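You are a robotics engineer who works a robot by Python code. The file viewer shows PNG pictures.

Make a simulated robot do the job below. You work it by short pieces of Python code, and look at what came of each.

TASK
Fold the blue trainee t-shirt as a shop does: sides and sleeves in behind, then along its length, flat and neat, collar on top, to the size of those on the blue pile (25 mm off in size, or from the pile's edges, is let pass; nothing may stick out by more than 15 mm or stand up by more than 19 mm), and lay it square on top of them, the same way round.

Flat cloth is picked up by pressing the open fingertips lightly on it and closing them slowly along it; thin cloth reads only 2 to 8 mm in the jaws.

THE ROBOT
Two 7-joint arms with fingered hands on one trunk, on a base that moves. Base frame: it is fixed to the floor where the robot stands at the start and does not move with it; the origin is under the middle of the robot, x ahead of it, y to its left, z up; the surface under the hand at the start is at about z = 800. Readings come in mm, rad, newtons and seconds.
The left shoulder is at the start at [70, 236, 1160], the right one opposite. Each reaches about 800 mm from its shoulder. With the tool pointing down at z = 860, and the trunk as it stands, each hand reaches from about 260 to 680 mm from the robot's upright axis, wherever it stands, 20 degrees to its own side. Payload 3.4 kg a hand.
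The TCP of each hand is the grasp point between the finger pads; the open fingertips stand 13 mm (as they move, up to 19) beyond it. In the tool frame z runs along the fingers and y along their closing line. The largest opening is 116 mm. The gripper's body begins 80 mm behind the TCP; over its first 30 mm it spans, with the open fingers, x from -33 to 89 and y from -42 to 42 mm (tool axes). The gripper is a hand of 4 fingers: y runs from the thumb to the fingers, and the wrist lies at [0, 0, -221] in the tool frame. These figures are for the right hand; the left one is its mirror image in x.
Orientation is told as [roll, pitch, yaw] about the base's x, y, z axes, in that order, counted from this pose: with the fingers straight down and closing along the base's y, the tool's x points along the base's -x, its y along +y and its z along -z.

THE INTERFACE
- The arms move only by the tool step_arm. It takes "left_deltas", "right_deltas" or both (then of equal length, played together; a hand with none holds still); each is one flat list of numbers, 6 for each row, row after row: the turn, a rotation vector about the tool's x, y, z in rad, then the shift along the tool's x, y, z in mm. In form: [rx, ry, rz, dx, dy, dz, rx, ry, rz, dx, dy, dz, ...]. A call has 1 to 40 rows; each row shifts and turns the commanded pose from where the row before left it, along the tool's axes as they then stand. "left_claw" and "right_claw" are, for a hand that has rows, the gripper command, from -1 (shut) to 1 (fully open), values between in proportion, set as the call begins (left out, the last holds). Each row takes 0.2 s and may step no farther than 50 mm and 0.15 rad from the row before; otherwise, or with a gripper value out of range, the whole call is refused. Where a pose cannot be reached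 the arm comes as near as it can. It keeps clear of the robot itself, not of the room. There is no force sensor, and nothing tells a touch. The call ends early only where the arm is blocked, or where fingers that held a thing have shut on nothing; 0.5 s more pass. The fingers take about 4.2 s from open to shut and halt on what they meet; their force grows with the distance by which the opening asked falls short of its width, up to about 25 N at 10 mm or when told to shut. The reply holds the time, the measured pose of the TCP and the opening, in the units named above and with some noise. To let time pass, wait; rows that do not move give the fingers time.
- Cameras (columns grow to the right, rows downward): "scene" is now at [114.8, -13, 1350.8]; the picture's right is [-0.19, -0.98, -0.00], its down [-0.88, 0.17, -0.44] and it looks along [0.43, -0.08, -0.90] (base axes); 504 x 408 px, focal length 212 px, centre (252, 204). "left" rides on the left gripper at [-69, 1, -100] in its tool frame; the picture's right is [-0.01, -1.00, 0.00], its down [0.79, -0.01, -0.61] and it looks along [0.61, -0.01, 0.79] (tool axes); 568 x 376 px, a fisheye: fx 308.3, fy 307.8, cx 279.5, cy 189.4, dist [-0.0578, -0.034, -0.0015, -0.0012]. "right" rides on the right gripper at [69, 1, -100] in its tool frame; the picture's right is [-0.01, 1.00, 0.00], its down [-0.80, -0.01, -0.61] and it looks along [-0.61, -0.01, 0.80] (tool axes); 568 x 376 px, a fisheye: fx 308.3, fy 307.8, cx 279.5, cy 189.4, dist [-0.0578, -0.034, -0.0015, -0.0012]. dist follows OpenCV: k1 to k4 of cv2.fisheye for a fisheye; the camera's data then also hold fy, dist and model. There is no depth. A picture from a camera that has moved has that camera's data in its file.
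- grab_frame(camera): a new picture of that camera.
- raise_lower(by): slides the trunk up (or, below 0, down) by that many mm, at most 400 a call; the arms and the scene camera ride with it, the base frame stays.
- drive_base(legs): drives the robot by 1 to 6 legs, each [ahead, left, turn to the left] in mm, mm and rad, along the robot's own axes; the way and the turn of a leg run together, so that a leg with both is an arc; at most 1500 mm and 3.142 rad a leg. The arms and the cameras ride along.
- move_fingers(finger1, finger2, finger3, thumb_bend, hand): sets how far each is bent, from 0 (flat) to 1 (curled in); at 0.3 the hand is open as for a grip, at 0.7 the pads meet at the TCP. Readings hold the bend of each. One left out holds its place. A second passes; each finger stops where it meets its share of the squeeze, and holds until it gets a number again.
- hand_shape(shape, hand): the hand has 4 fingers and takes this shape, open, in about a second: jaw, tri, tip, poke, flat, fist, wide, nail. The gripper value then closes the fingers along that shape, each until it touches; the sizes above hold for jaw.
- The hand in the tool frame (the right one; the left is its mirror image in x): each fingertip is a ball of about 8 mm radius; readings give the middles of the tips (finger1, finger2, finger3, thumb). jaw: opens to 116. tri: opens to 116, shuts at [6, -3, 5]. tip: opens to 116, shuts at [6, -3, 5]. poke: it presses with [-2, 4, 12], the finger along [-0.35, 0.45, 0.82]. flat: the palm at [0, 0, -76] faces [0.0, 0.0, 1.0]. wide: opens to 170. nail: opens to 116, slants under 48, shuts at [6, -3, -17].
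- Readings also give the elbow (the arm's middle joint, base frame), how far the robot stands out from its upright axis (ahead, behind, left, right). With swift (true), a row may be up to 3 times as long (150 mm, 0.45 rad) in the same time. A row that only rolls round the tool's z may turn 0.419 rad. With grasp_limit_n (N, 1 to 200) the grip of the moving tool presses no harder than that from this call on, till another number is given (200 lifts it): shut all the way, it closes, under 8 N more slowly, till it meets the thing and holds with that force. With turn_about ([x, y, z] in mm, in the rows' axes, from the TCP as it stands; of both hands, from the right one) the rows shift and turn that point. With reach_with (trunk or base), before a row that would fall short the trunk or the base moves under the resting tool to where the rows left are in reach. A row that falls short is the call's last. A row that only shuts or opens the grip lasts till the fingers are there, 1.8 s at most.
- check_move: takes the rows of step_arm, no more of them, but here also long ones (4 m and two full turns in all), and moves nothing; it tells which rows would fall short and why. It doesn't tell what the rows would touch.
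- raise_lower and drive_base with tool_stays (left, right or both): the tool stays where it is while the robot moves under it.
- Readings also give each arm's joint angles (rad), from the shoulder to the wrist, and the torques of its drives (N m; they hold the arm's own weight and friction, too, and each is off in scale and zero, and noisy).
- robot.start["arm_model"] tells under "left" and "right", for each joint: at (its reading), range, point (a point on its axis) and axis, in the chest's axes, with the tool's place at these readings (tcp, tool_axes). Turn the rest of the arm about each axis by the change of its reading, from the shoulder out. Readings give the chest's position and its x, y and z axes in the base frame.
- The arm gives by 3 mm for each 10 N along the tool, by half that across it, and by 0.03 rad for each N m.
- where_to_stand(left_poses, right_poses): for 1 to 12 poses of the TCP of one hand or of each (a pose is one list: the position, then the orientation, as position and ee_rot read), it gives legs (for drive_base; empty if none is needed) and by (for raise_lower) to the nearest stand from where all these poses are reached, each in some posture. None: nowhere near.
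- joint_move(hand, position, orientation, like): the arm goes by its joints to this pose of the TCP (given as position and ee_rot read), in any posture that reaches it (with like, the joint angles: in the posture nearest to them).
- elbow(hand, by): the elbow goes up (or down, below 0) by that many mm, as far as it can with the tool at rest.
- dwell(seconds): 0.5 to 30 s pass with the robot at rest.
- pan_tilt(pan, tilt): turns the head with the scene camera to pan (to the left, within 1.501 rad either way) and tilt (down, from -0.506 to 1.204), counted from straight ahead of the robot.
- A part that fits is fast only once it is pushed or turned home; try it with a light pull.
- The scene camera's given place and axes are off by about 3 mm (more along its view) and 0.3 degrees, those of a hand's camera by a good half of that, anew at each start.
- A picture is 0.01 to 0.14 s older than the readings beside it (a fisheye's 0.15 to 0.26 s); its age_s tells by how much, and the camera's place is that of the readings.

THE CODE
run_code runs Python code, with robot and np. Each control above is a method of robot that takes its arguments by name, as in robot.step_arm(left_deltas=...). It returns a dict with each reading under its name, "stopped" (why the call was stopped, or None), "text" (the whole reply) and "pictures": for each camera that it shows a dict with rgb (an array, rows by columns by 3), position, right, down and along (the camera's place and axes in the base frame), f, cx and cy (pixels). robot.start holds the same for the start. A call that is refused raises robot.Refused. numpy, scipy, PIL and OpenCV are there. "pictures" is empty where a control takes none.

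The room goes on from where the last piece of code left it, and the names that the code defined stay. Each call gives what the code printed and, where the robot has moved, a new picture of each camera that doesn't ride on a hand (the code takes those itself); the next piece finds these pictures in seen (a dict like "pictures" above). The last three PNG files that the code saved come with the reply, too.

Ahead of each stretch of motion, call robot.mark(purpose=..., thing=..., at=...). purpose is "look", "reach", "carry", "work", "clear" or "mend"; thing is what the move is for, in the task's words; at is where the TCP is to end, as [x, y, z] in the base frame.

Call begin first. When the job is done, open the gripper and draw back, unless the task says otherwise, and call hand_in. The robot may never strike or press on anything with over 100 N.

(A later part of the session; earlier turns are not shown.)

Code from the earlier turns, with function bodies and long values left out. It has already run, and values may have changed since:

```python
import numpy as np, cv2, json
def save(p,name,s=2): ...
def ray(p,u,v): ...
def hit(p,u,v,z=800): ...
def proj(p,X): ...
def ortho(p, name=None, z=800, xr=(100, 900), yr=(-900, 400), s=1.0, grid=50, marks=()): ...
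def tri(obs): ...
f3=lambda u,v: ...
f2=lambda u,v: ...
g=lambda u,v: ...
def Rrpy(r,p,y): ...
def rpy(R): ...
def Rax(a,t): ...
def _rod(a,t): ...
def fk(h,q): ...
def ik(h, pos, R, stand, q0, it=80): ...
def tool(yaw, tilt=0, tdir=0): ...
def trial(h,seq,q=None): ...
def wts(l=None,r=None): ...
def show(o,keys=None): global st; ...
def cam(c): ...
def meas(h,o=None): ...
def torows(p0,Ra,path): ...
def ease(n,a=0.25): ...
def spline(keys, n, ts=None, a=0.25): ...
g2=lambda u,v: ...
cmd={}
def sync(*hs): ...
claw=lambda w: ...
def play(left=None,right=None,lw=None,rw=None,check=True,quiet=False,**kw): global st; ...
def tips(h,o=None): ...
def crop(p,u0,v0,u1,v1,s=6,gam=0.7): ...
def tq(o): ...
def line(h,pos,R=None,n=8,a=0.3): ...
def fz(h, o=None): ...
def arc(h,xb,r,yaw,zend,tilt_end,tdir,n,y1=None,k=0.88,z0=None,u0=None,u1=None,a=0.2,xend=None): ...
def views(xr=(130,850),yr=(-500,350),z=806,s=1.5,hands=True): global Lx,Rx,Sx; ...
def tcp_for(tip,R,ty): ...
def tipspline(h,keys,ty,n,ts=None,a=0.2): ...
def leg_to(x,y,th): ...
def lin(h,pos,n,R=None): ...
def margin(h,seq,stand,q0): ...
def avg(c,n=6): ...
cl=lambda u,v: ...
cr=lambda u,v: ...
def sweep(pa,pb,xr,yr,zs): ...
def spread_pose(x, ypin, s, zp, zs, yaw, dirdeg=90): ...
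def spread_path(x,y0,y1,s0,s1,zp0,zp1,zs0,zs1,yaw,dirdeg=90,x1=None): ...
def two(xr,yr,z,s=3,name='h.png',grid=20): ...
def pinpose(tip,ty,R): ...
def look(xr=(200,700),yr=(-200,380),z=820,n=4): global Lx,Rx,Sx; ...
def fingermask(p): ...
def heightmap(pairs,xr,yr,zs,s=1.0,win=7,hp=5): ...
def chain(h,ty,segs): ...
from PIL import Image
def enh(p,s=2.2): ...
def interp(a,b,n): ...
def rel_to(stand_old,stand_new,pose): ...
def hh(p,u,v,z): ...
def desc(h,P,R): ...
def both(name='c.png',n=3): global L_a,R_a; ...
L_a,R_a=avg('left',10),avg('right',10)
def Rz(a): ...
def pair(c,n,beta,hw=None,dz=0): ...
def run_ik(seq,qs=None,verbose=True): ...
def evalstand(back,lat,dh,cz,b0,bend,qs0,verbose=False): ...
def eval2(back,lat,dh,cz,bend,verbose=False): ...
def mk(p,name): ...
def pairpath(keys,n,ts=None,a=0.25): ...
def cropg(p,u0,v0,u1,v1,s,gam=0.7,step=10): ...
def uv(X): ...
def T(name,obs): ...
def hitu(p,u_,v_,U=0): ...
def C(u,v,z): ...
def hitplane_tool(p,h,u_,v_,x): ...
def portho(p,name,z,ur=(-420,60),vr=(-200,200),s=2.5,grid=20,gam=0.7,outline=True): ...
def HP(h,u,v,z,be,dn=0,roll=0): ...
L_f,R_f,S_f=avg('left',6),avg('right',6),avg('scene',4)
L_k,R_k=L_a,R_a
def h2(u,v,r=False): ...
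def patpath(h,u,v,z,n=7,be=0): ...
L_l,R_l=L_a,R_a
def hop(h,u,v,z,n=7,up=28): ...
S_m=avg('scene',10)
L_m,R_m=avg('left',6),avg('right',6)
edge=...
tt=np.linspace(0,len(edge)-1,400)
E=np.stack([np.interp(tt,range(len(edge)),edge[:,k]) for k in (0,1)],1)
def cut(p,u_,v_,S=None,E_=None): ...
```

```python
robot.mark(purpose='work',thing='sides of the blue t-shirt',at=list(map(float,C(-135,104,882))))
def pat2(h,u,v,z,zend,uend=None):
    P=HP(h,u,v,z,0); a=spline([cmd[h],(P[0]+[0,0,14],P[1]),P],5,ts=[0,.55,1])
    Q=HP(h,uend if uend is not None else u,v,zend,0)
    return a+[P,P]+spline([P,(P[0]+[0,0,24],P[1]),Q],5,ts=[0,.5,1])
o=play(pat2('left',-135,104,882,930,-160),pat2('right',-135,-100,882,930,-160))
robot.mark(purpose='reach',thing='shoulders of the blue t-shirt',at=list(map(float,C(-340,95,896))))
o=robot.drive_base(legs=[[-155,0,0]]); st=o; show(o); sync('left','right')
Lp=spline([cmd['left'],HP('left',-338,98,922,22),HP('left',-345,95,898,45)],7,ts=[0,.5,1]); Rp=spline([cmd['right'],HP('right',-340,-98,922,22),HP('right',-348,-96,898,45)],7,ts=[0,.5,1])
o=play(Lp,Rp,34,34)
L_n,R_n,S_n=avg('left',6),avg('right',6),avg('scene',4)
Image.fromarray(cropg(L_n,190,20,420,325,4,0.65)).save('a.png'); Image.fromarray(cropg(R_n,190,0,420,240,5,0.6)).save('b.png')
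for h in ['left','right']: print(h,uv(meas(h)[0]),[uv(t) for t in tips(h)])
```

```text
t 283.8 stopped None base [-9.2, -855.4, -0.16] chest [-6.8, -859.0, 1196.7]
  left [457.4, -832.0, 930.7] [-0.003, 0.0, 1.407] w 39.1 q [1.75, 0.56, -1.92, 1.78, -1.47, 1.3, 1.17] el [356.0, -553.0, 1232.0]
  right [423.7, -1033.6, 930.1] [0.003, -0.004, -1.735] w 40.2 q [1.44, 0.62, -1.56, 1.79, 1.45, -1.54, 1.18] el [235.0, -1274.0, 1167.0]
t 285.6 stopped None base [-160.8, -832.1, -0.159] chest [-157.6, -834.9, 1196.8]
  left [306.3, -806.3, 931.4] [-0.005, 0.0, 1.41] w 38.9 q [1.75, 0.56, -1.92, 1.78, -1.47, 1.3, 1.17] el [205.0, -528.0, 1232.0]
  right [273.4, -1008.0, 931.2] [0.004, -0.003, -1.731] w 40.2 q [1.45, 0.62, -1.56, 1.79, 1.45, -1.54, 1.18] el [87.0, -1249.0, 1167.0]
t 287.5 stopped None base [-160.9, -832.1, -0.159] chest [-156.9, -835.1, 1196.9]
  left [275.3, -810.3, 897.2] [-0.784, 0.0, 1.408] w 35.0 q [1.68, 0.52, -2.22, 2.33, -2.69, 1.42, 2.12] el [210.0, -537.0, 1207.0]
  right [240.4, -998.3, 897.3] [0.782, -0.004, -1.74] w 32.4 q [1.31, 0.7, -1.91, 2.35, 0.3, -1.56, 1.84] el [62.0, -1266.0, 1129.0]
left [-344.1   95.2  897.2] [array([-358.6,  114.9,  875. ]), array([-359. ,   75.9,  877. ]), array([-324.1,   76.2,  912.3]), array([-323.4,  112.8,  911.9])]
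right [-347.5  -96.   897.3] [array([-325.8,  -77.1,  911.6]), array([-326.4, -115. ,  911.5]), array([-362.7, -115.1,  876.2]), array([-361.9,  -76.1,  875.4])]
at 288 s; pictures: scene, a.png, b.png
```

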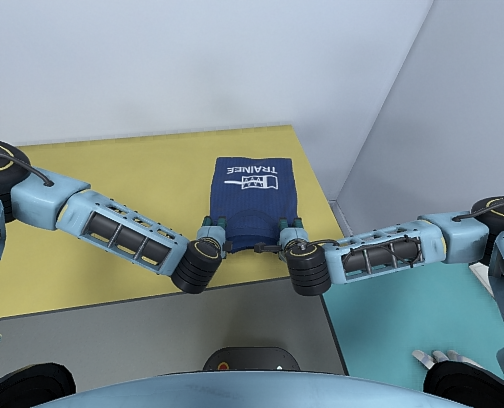

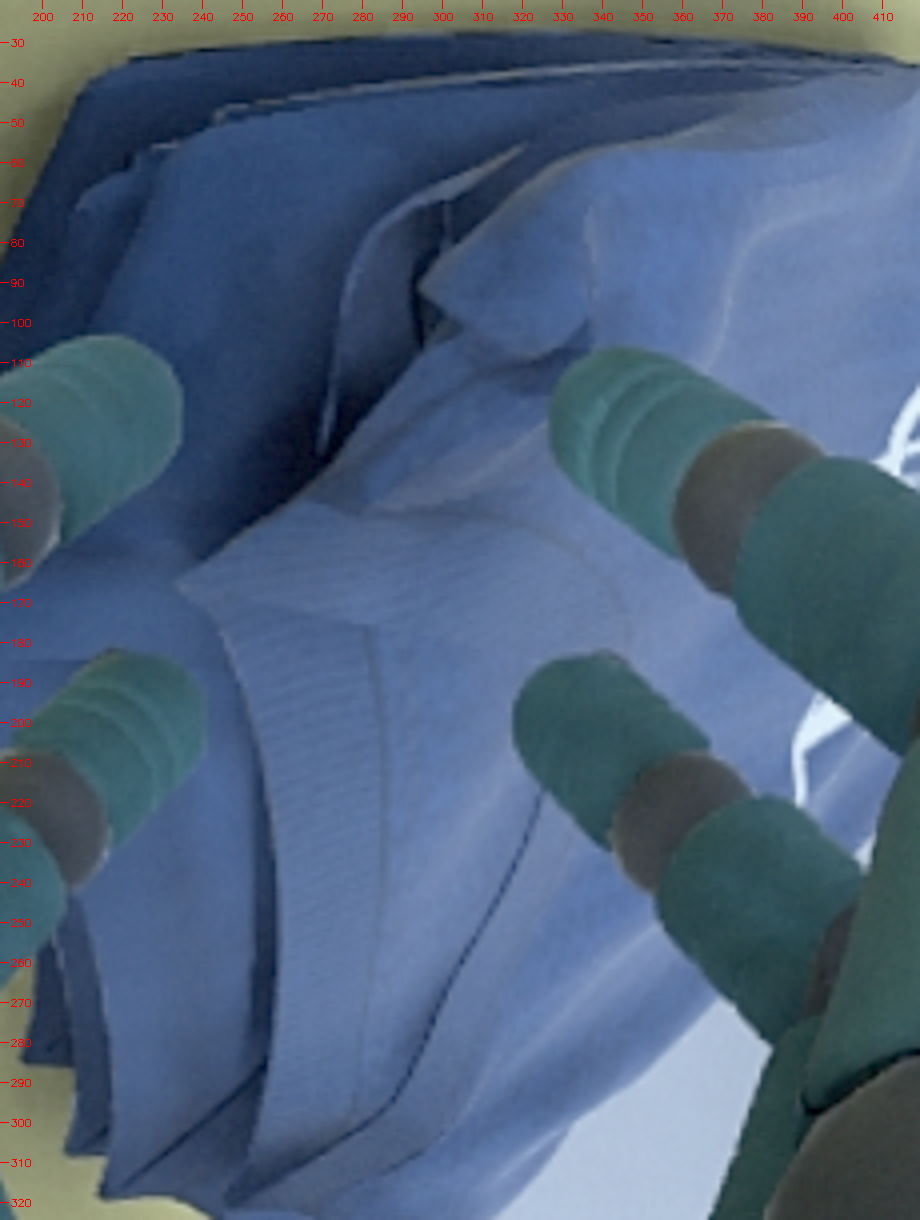

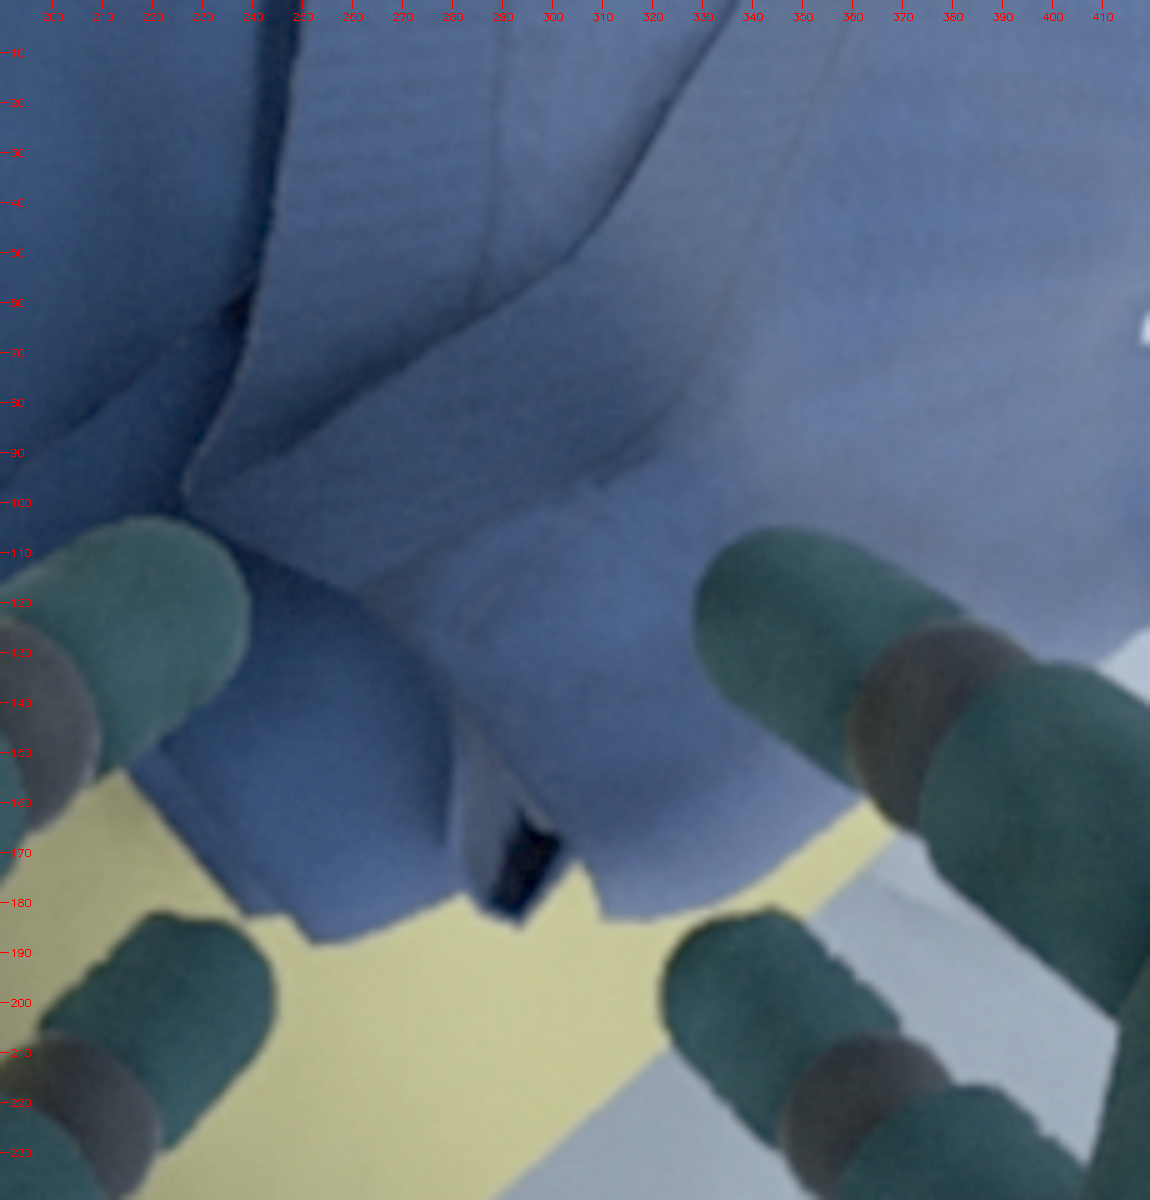

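```python
for a in [(233,166),(266,143),(285,122),(299,106),(294,91),(310,75),(325,62)]: print('L',a,cut(L_n,*a))
for a in [(226,98),(262,119),(280,138),(291,152),(302,166),(310,183)]: print('R',a,cut(R_n,*a))
for z in [862,868]:
    print(z,'L hem',[uv(hit(L_n,*a,z)) for a in [(270,130),(276,90),(285,75),(320,57),(294,100)]])
    print(z,'R hem',[uv(hit(R_n,*a,z)) for a in [(280,142),(280,168),(293,185),(292,165)]])
T('tip R',[(L_n,246,320),(R_n,226,98)])
T('pile tip R',[(L_n,214,318),(R_f,0,0)]) if False else None
print(uv(hit(L_n,214,318,840)),uv(hit(R_n,253,188,855)))
```

```text
L (233, 166) (array([-340.5,   79.8,  862. ]), np.float64(0.0))
L (266, 143) (array([-327.1,   91.5,  872. ]), np.float64(0.2))
L (285, 122) (array([-316.7,  100.3,  874.5]), np.float64(0.1))
L (299, 106) (array([-311. ,  108.3,  878. ]), np.float64(0.1))
L (294, 91) (array([-306.5,  113.1,  870.5]), np.float64(0.1))
L (310, 75) (array([-303.2,  122.7,  877.5]), np.float64(0.1))
L (325, 62) (array([-295.8,  129.1,  880.5]), np.float64(0.1))
R (226, 98) (array([-337.5,  -78.1,  850. ]), np.float64(0.3))
R (262, 119) (array([-322.4,  -92.2,  859. ]), np.float64(0.0))
R (280, 138) (array([-318.3, -101.7,  868. ]), np.float64(0.1))
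R (291, 152) (array([-315.7, -109. ,  873.5]), np.float64(0.1))
R (302, 166) (array([-314. , -115.7,  880. ]), np.float64(0.1))
R (310, 183) (array([-306.3, -131. ,  880. ]), np.float64(1.3))
862 L hem [array([-315. ,   90.9,  862. ]), array([-310.7,  112.5,  862. ]), array([-304.4,  119.5,  862. ]), array([-275.8,  125.7,  862. ]), array([-296.9,  103.4,  862. ])]
862 R hem [array([-312.5, -108.7,  862. ]), array([-312.7, -126. ,  862. ]), array([-301.1, -144.6,  862. ]), array([-302.4, -128.7,  862. ])]
868 L hem [array([-320.6,   95. ,  868. ]), array([-316.6,  115.3,  868. ]), array([-310.6,  121.9,  868. ]), array([-283.7,  127.8,  868. ]), array([-303.6,  106.8,  868. ])]
868 R hem [array([-318.4, -104.1,  868. ]), array([-318.6, -120.4,  868. ]), array([-307.6, -138. ,  868. ]), array([-308.9, -122.9,  868. ])]
tip R [-345.2  -73.2  861.4] [0. 0.]
[-364.4  -75.9  840. ] [-328.3 -136.   855. ]
at 288 s; pictures: none, as the robot has not moved
```

```python
robot.mark(purpose='reach',thing='shoulders of the blue t-shirt',at=list(map(float,C(-289,122,893))))
Lp=spline([cmd['left'],HP('left',-328,120,894.5,45),HP('left',-310,122,893.3,45),HP('left',-290,122,893.3,45)],9,ts=[0,.42,.68,1])
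Rp=spline([cmd['right'],HP('right',-330,-130,895,45),HP('right',-310,-133,894,45),HP('right',-289,-133,894,45)],9,ts=[0,.42,.68,1])
o=play(Lp,Rp)
L_o,R_o=avg('left',4),avg('right',4)
Image.fromarray(cropg(L_o,170,80,400,300,4,0.6)).save('a.png'); Image.fromarray(cropg(R_o,170,20,400,240,4,0.6)).save('b.png')
for h in ['left','right']: print(h,uv(meas(h)[0]),[uv(t) for t in tips(h)])
```

```text
t 290.0 stopped None base [-160.9, -832.1, -0.159] chest [-156.9, -835.1, 1197.4]
  left [334.3, -793.0, 892.6] [-0.784, -0.002, 1.407] w 35.0 q [1.73, 0.61, -2.26, 2.19, -2.69, 1.22, 2.0] el [201.0, -513.0, 1216.0]
  right [292.7, -1045.0, 893.5] [0.782, -0.004, -1.74] w 32.4 q [1.37, 0.83, -1.9, 2.23, 0.35, -1.32, 1.72] el [41.0, -1291.0, 1148.0]
left [-288.8  122.   892.6] [array([-303.3,  141.7,  870.5]), array([-303.6,  102.7,  872.4]), array([-268.8,  102.9,  907.7]), array([-268. ,  139.5,  907.3])]
right [-288.2 -133.4  893.5] [array([-266.5, -114.5,  907.8]), array([-267.1, -152.4,  907.7]), array([-303.4, -152.5,  872.4]), array([-302.6, -113.5,  871.6])]
at 291 s; pictures: scene, a.png, b.png
```

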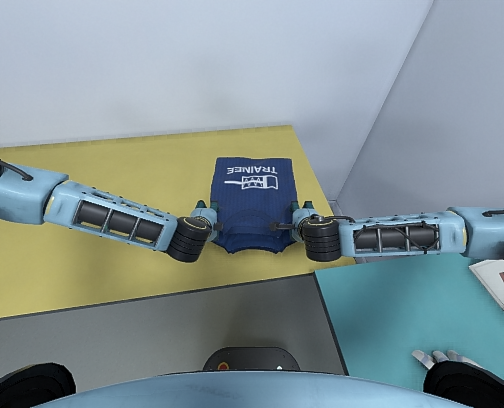

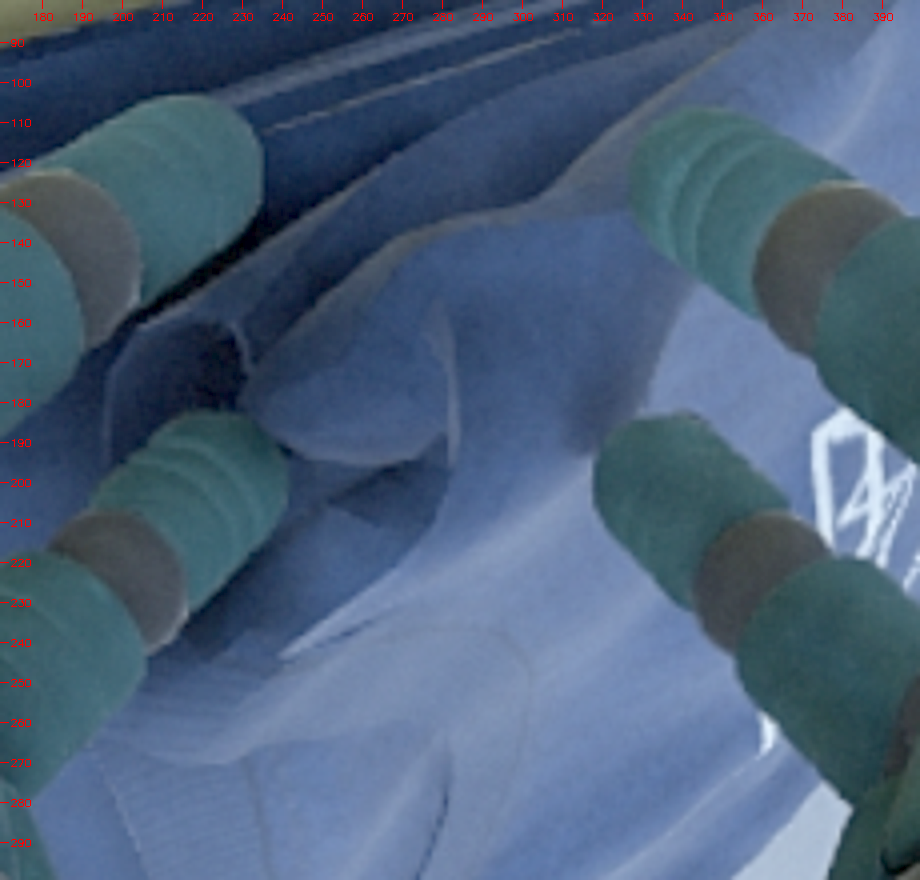

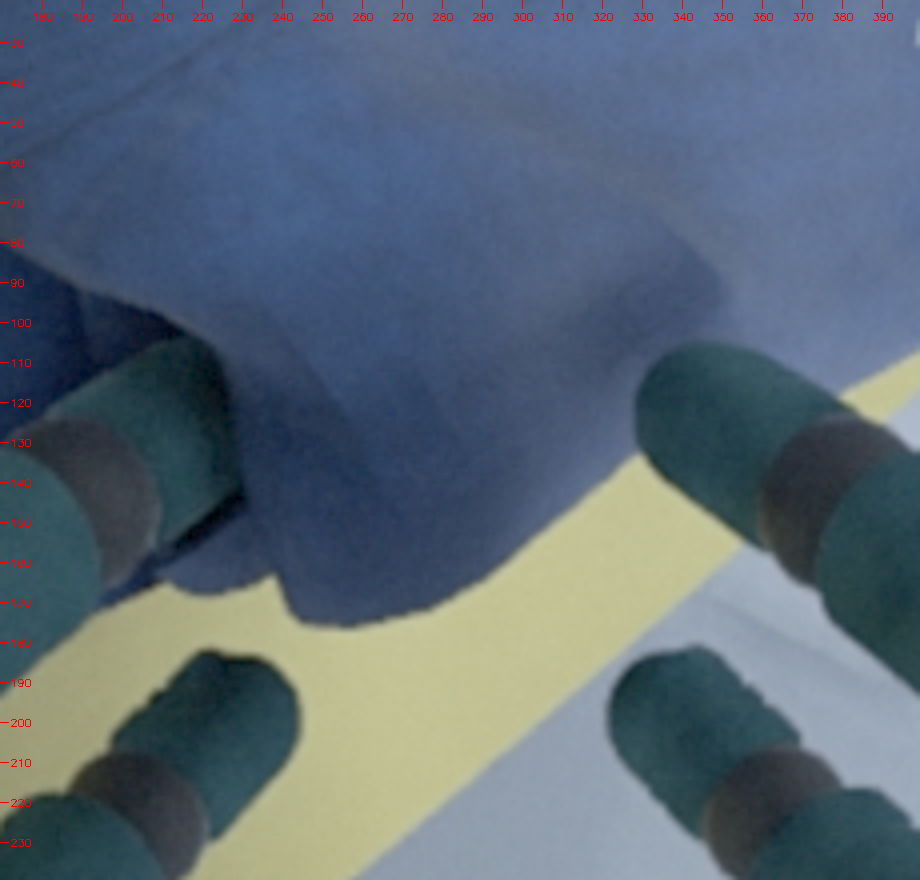

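```python
o=robot.move_fingers(hand='right',finger1=0.8,thumb_bend=0.8); st=o; print(o['right_bend'],o['right_fingertips'],o['right_grip_width'])
R_p=avg('right',3); Image.fromarray(cropg(R_p,170,20,400,240,4,0.6)).save('b.png')
```

```text
[0.67, 0.58, 0.59, 0.75] [[19.3, 13.4, 2.8], [-19.0, 25.0, 4.9], [-19.1, -25.6, 4.4], [18.8, -3.9, 2.1]] 3.0
at 294 s; pictures: scene, b.png
```

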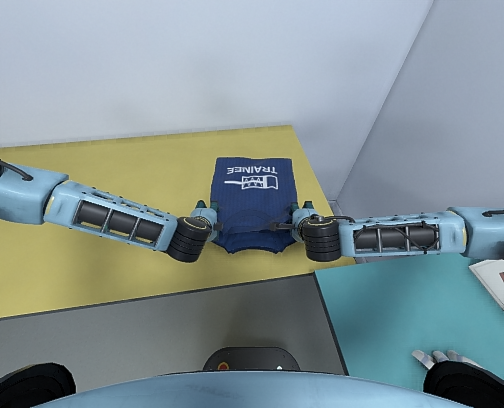

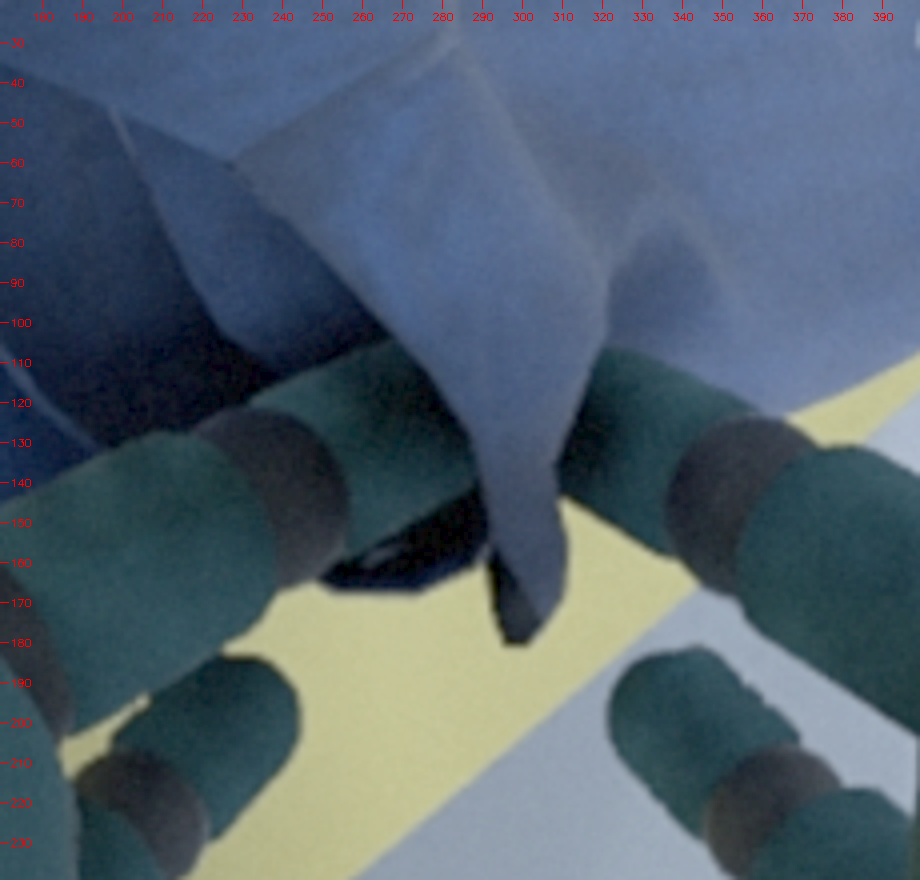

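```python
robot.mark(purpose='work',thing='top half of the blue t-shirt',at=list(map(float,C(-321,-135,892))))
o=play(line('left',*HP('left',-326,123,892,45),n=7),line('right',*HP('right',-321,-135,892.5,45),n=7))
L_p,R_p,S_p=avg('left',5),avg('right',5),avg('scene',6)
Image.fromarray(cropg(L_p,150,60,480,325,3,0.6,20)).save('a.png'); Image.fromarray(cropg(R_p,140,0,500,240,3,0.6,20)).save('b.png'); Image.fromarray(cropg(S_p,175,130,335,275,7)).save('s.png')
```

```text
t 296.9 stopped None base [-160.9, -832.1, -0.159] chest [-156.8, -835.1, 1197.6]
  left [299.4, -786.3, 891.1] [-0.783, -0.002, 1.408] w 35.0 q [1.71, 0.61, -2.28, 2.31, -2.74, 1.31, 2.07] el [201.0, -510.0, 1213.0]
  right [261.7, -1041.4, 891.7] [0.782, -0.004, -1.74] w 3.0 q [1.34, 0.86, -1.92, 2.33, 0.28, -1.39, 1.76] el [33.0, -1295.0, 1142.0]
at 297 s; pictures: scene, a.png, b.png, s.png
```

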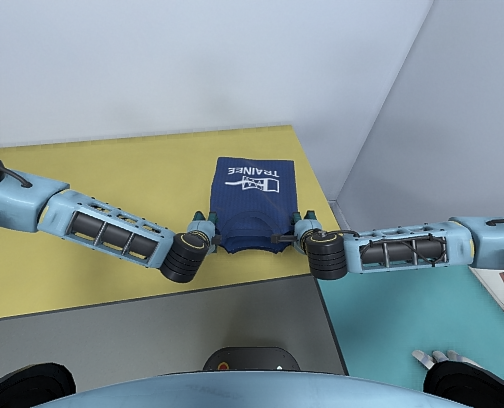

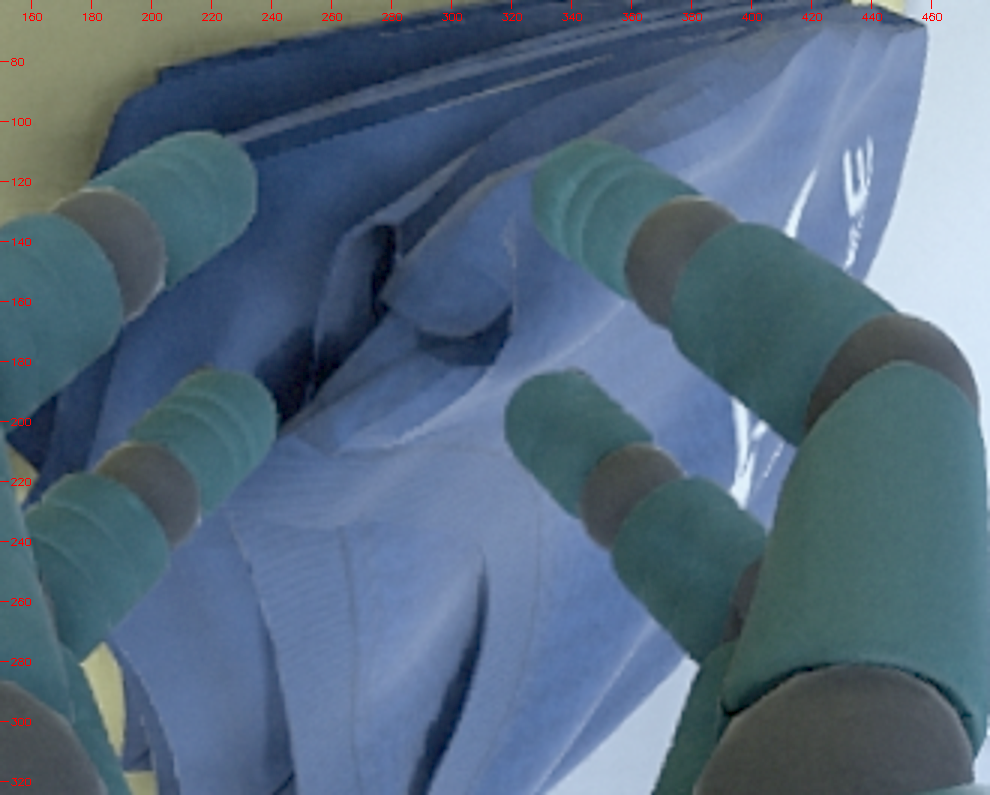

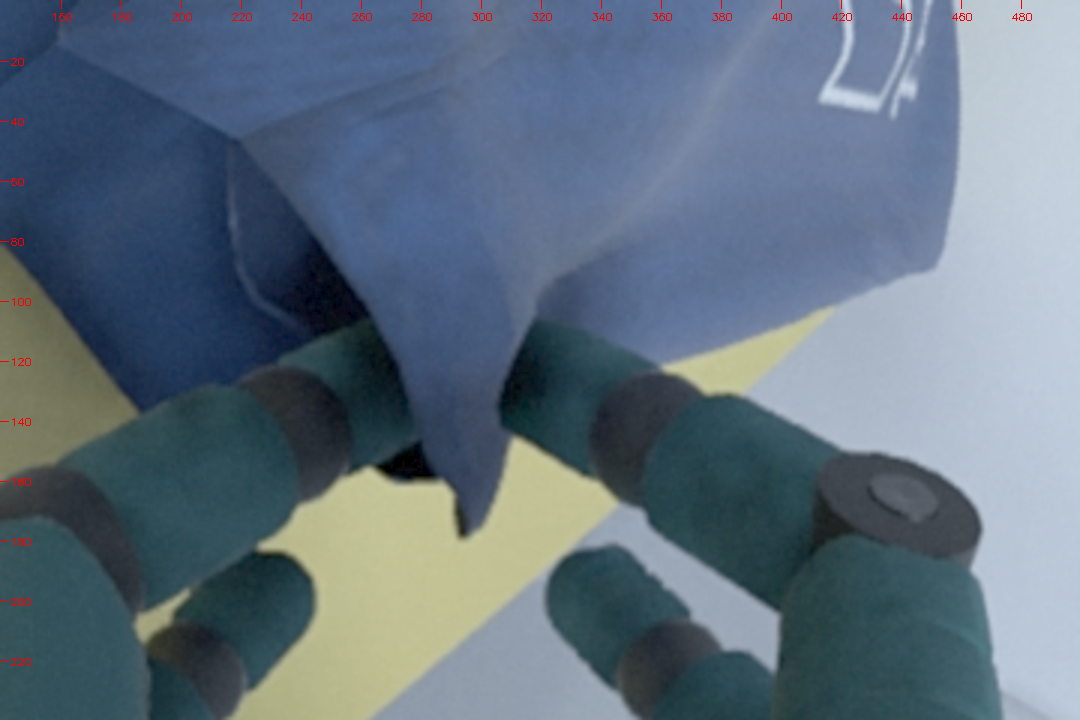

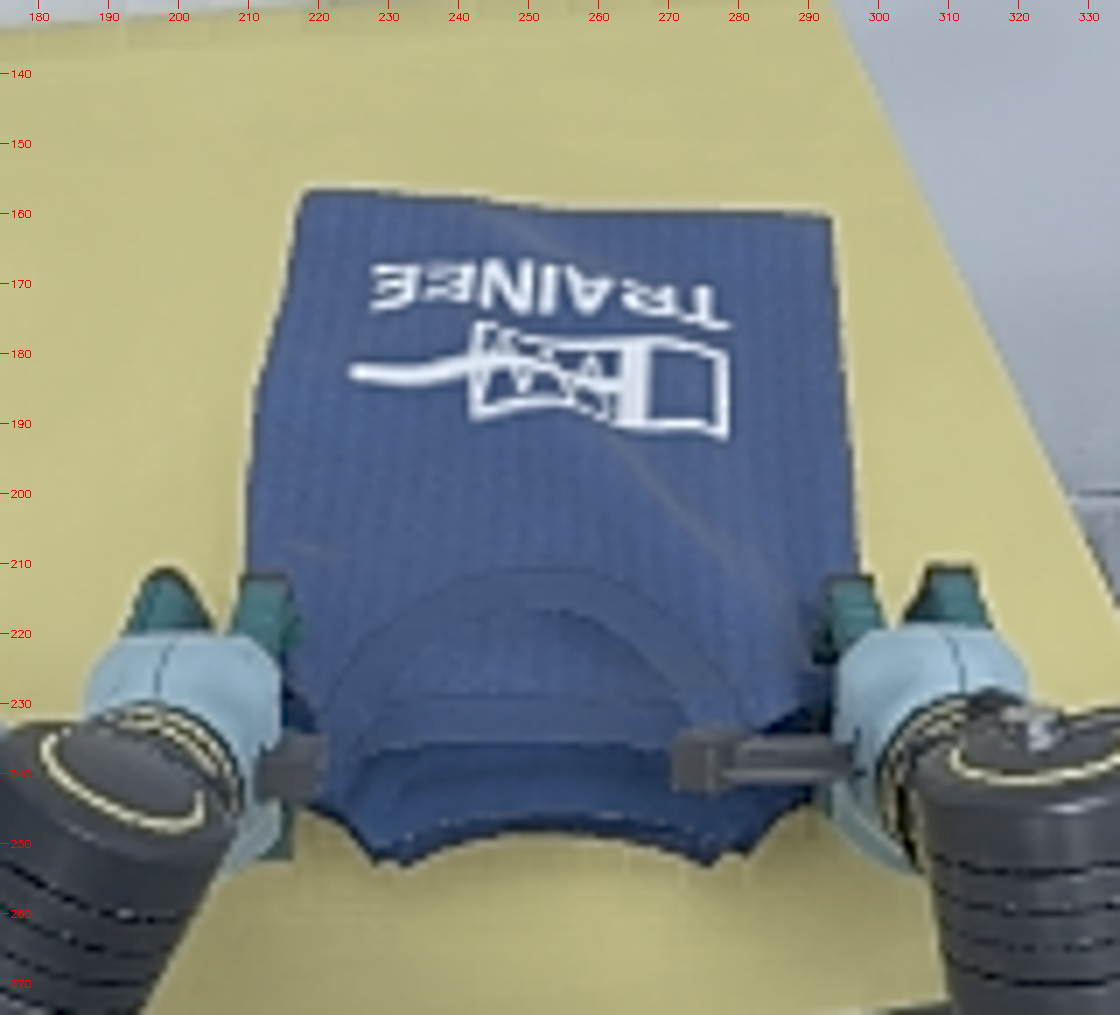

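```python
T('pyramid tip',[(L_n,294,91),(L_p,277.5,158)])
T('pyramid back',[(L_n,338,100),(L_p,321,163)])
T('pyramid far top',[(L_n,336,72),(L_p,321,137)])
T('edge 299,106',[(L_n,304,100),(L_p,282,163)])
T('seam/shoulder',[(L_n,266,143),(L_p,244,203)])
T('seam dip',[(L_n,281,148),(L_p,263,211)])
T('hem corner',[(L_n,301,69),(L_p,281,135)])
T('hem kink',[(L_n,283,77),(L_p,262,139)])
T('band kink',[(L_n,245,177),(L_p,227,232)])
T('fold right',[(S_p,293,160.5),(R_p,452,88)])
T('fold left',[(S_p,218,157),(L_p,458,67)])
print('tip R',[uv(hit(R_p,159,15,z)) for z in (862,872,882)],'hem R',uv(hit(R_p,217,70,862)))
print('pile',[uv(hit(S_p,*a)) for a in [(228,252.7,822),(232,253.3,802),(276,253,802)]])
Image.fromarray(cropg(L_p,220,110,340,240,9,0.55,10)).save('a.png')
```

```text
pyramid tip [-307.3  113.5  872.4] [1. 1.]
pyramid back [-288.3  108.2  885.3] [0.3 0.3]
pyramid far top [-290.7  123.9  885. ] [0.9 0.9]
edge 299,106 [-302.1  107.9  872.6] [0.7 0.7]
seam/shoulder [-318.3   84.2  860.9] [1.1 1.1]
seam dip [-315.1   83.4  870.8] [0.2 0.2]
hem corner [-304.5  125.   873. ] [0.1 0.1]
hem kink [-305.   118.4  860.9] [0.3 0.3]
band kink [-326.4   61.3  851.8] [0.7 0.7]
fold right [ -27.  -149.9  887. ] [4.4 4.4]
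fold left [ -8.2 133.9 886.4] [0.7 0.7]
tip R [array([-347.4,  -68.6,  862. ]), array([-351.6,  -68.3,  872. ]), array([-355.8,  -68. ,  882. ])] hem R [-324.8  -96.4  862. ]
pile [array([-365.6,   74.2,  822. ]), array([-358. ,   64.4,  802. ]), array([-355.8,  -70.1,  802. ])]
at 297 s; pictures: a.png
```

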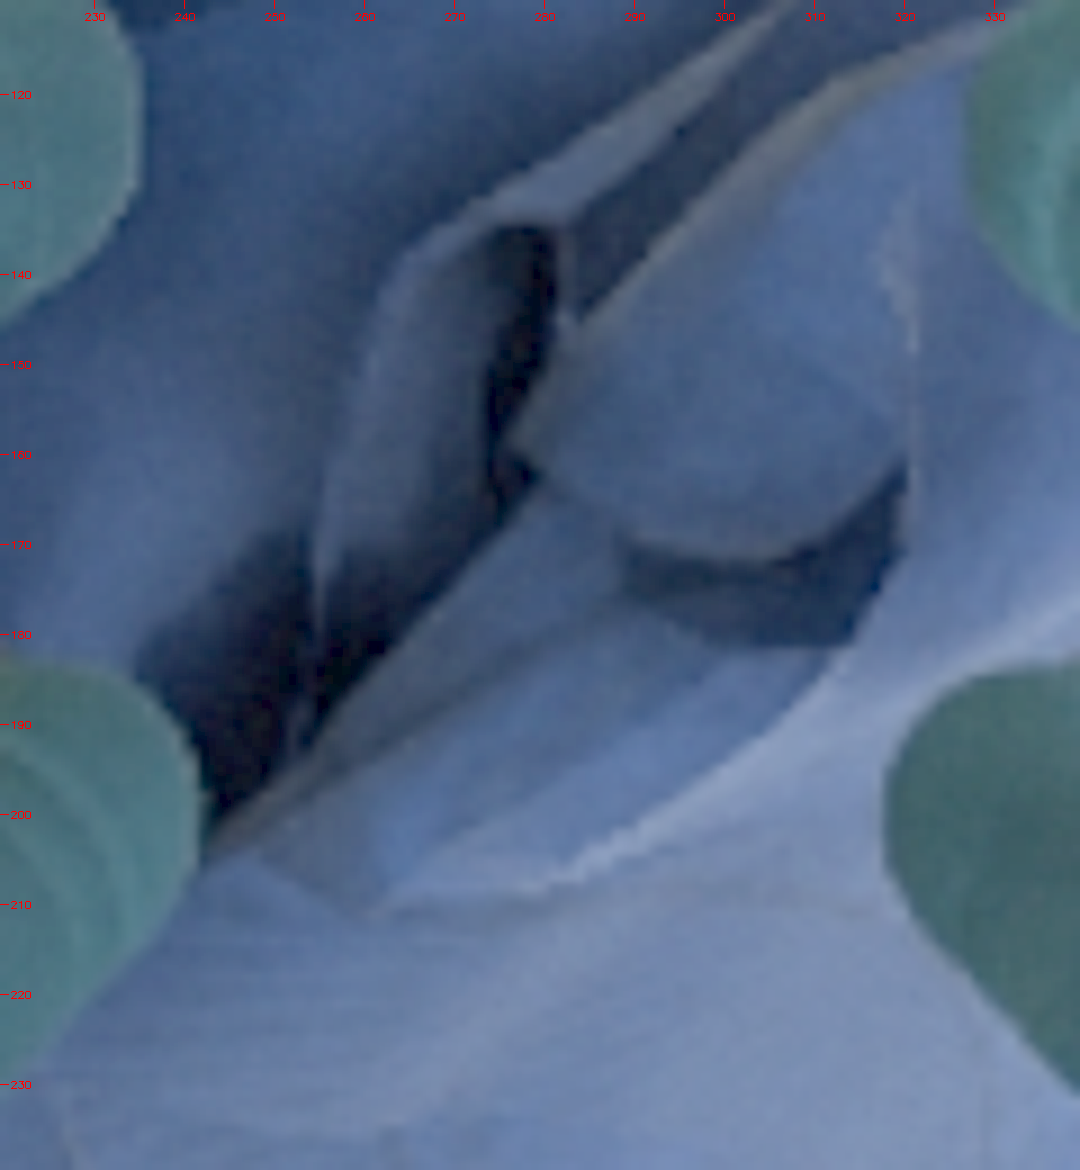

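```python
robot.mark(purpose='clear',thing='shoulder of the blue t-shirt',at=list(map(float,C(-355,-135,910))))
Rp=[HP('right',-321,-135,892.5,45),HP('right',-321,-135,892.5,45),HP('right',-322,-135,892.5,45),HP('right',-326,-135,893,44),HP('right',-336,-135,893,42),HP('right',-350,-135,897,38),HP('right',-356,-133,912,32)]
c0=dict(cmd); cmd['right']=Rp[-1]
Rp+=spline([cmd['right'],HP('right',-335,-125,934,22),HP('right',-285,-112,938,10),HP('right',-255,-104,925,0)],7,a=0.15)
cmd.update(c0)
Lp=spline([cmd['left'],HP('left',-335,121,910,36),HP('left',-300,112,934,18),HP('left',-243,100,925,0)],14,ts=[0,.3,.62,1])
o=play(Lp,Rp,34,34)
S_q=avg('scene',6); both('a.png',4); L_q,R_q=L_a,R_a
Image.fromarray(cropg(S_q,175,130,335,275,7)).save('s.png')
```

```text
t 300.7 stopped None base [-160.9, -832.1, -0.159] chest [-156.0, -835.4, 1196.8]
  left [376.9, -822.8, 924.6] [0.004, -0.002, 1.408] w 35.0 q [1.73, 0.39, -1.96, 1.4, -1.36, 1.28, 0.94] el [216.0, -574.0, 1228.1]
  right [330.9, -1021.8, 924.2] [-0.002, -0.002, -1.737] w 34.7 q [1.5, 0.52, -1.62, 1.5, 1.51, -1.48, 1.0] el [104.0, -1226.0, 1177.0]
at 301 s; pictures: scene, a.png, s.png
```

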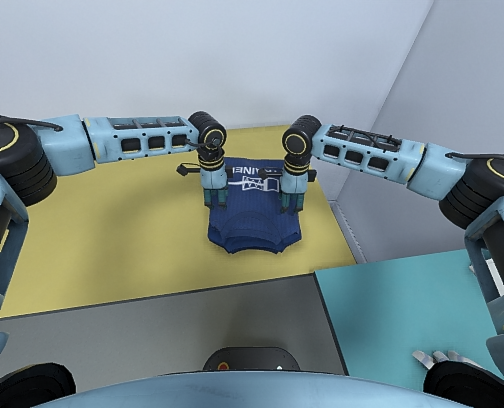

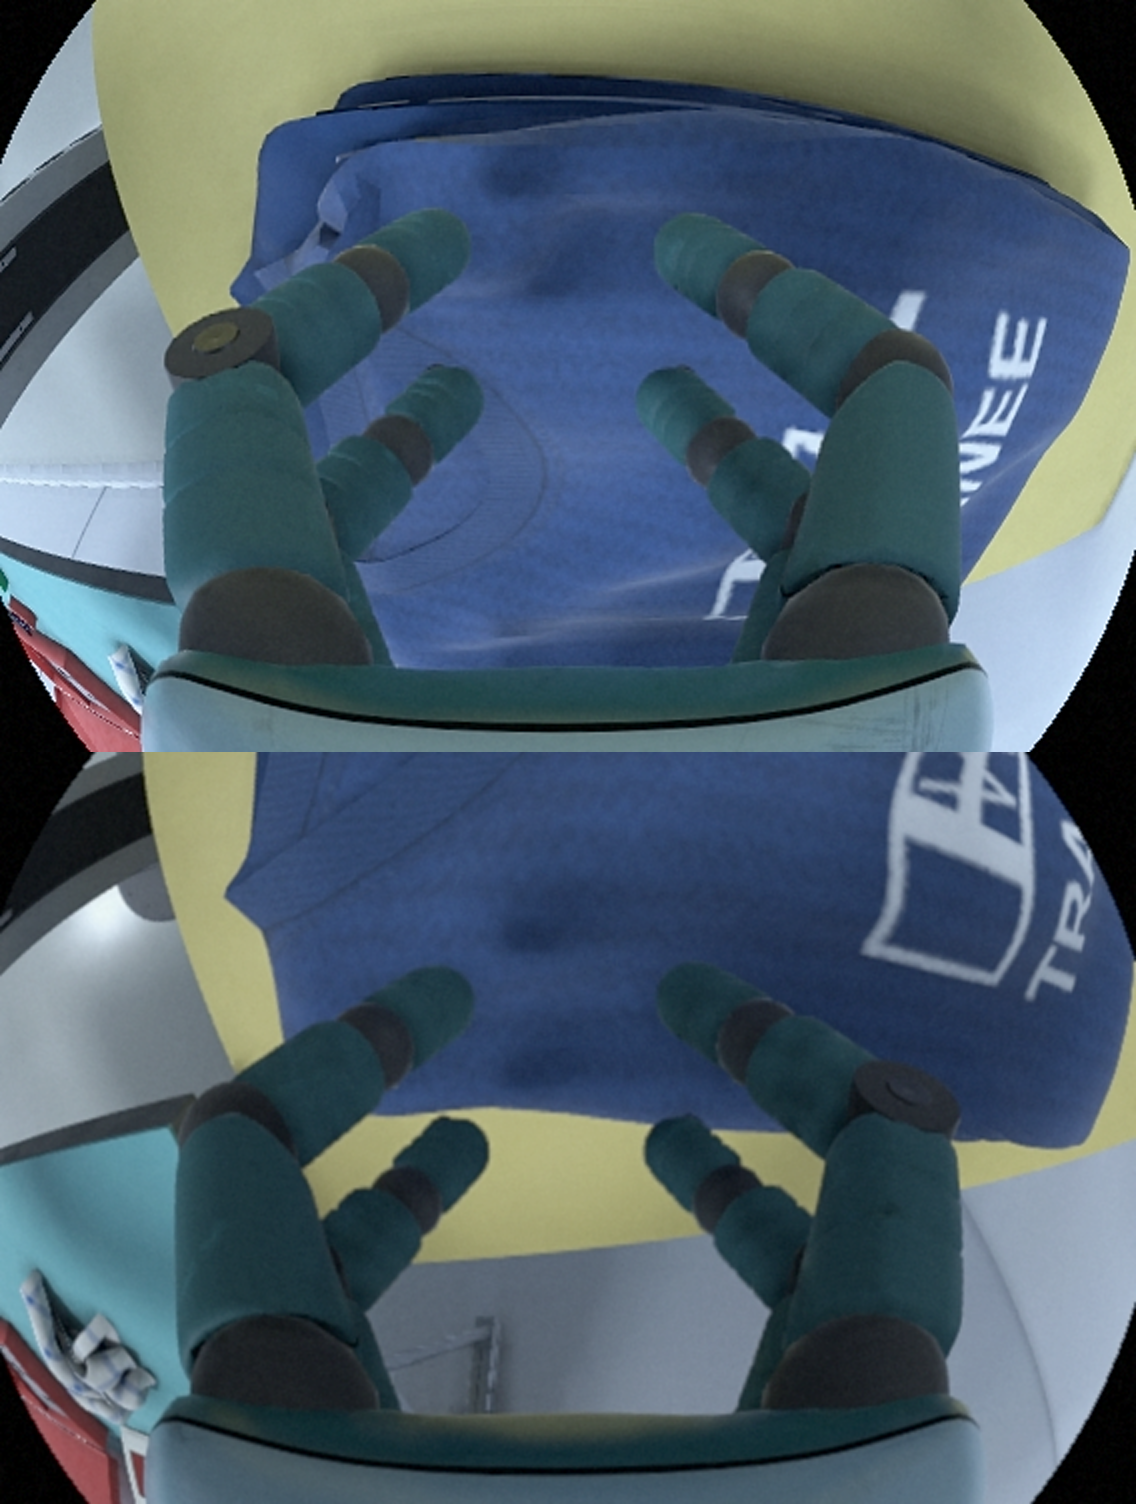

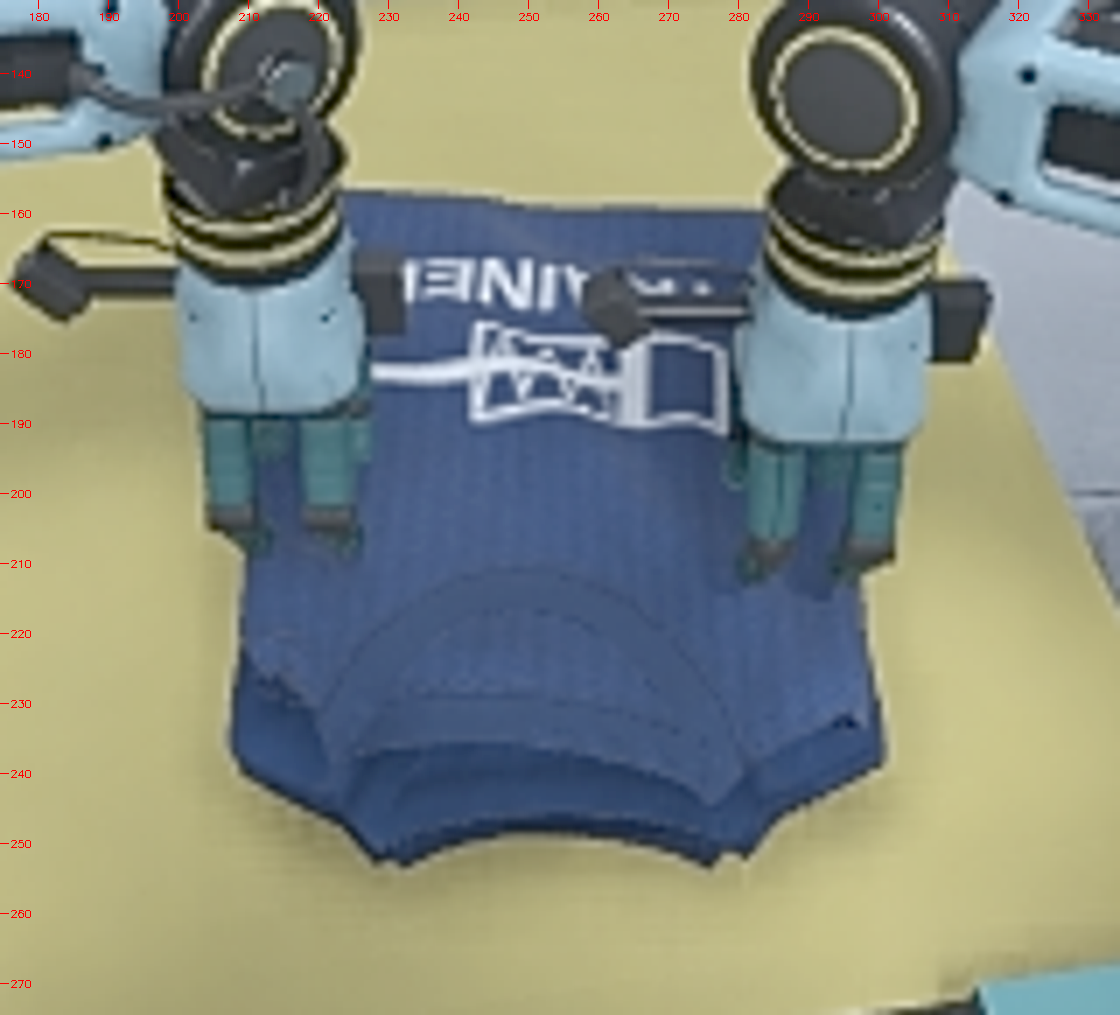

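```python
T('tip R',[(S_q,276,244.3),(R_q,*h2(225,896,1))])
T('seam R',[(S_q,282,238),(R_q,*h2(264,932,1))])
T('handle near',[(S_q,278.3,191.5),(R_q,*h2(863,952,1)),(L_q,*h2(710,618))])
T('handle far',[(S_q,278,179.5),(R_q,*h2(1000,987,1))])
T('box near-left',[(S_q,242,190),(L_q,*h2(786,430))])
T('neck apex',[(S_q,249,210.7),(L_q,*h2(549,470))])
print('fold R',[uv(hit(R_q,*h2(1085,1142,1),z)) for z in (875,885,895)],'fold L',[uv(hit(L_q,*h2(1128,255),z)) for z in (875,885)])
print('tip L',uv(hit(S_q,222.5,239.3,863)))
robot.mark(purpose='work',thing='shoulders of the blue t-shirt',at=list(map(float,C(-275,101,883))))
Lp=spline([cmd['left'],HP('left',-240,100,900,0),HP('left',-242,100,885,0)],5,ts=[0,.55,1])
c0=dict(cmd); cmd['left']=Lp[-1]
Lp+=line('left',*HP('left',-268,101,884,0),n=5); cmd.update(c0)
Rp=spline([cmd['right'],HP('right',-268,-103,900,0),HP('right',-272,-103,883,0)],7,ts=[0,.55,1]); Rp+=[Rp[-1]]*3
o=play(Lp,Rp)
for h in ['left','right']: print(h,uv(meas(h)[0]))
S_r=avg('scene',6); both('a.png',4); L_r,R_r=L_a,R_a
Image.fromarray(cropg(S_r,175,130,335,275,7)).save('s.png')
```

```text
tip R [-356.7  -66.8  860.8] [2.1 2.1]
seam R [-340.7  -81.7  867.7] [0.5 0.5]
handle near [-171.   -83.6  879.7] [2.8 1.5 3.2]
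handle far [-129.5  -82.7  893.5] [2. 2.]
box near-left [-166.7   37.6  880.2] [1.7 1.7]
neck apex [-245.9   12.5  872.6] [2.1 2.1]
fold R [array([  -2.4, -158. ,  875. ]), array([ -19.2, -149.8,  885. ]), array([ -36. , -141.6,  895. ])] fold L [array([ 14.4, 126.7, 875. ]), array([ -2.6, 129.4, 885. ])]
tip L [-343.6   87.9  863. ]
t 303.3 stopped None base [-160.9, -832.1, -0.159] chest [-155.9, -835.2, 1196.8]
  left [353.3, -817.4, 883.8] [0.002, -0.002, 1.408] w 33.6 q [1.68, 0.42, -2.0, 1.5, -1.44, 1.2, 1.02] el [216.0, -565.0, 1213.0]
  right [315.2, -1018.2, 882.8] [0.002, -0.003, -1.737] w 35.6 q [1.42, 0.53, -1.66, 1.55, 1.44, -1.41, 1.05] el [99.0, -1230.0, 1158.0]
left [-266.   101.1  883.8]
right [-270.5 -103.3  882.8]
at 305 s; pictures: scene, a.png, s.png
```

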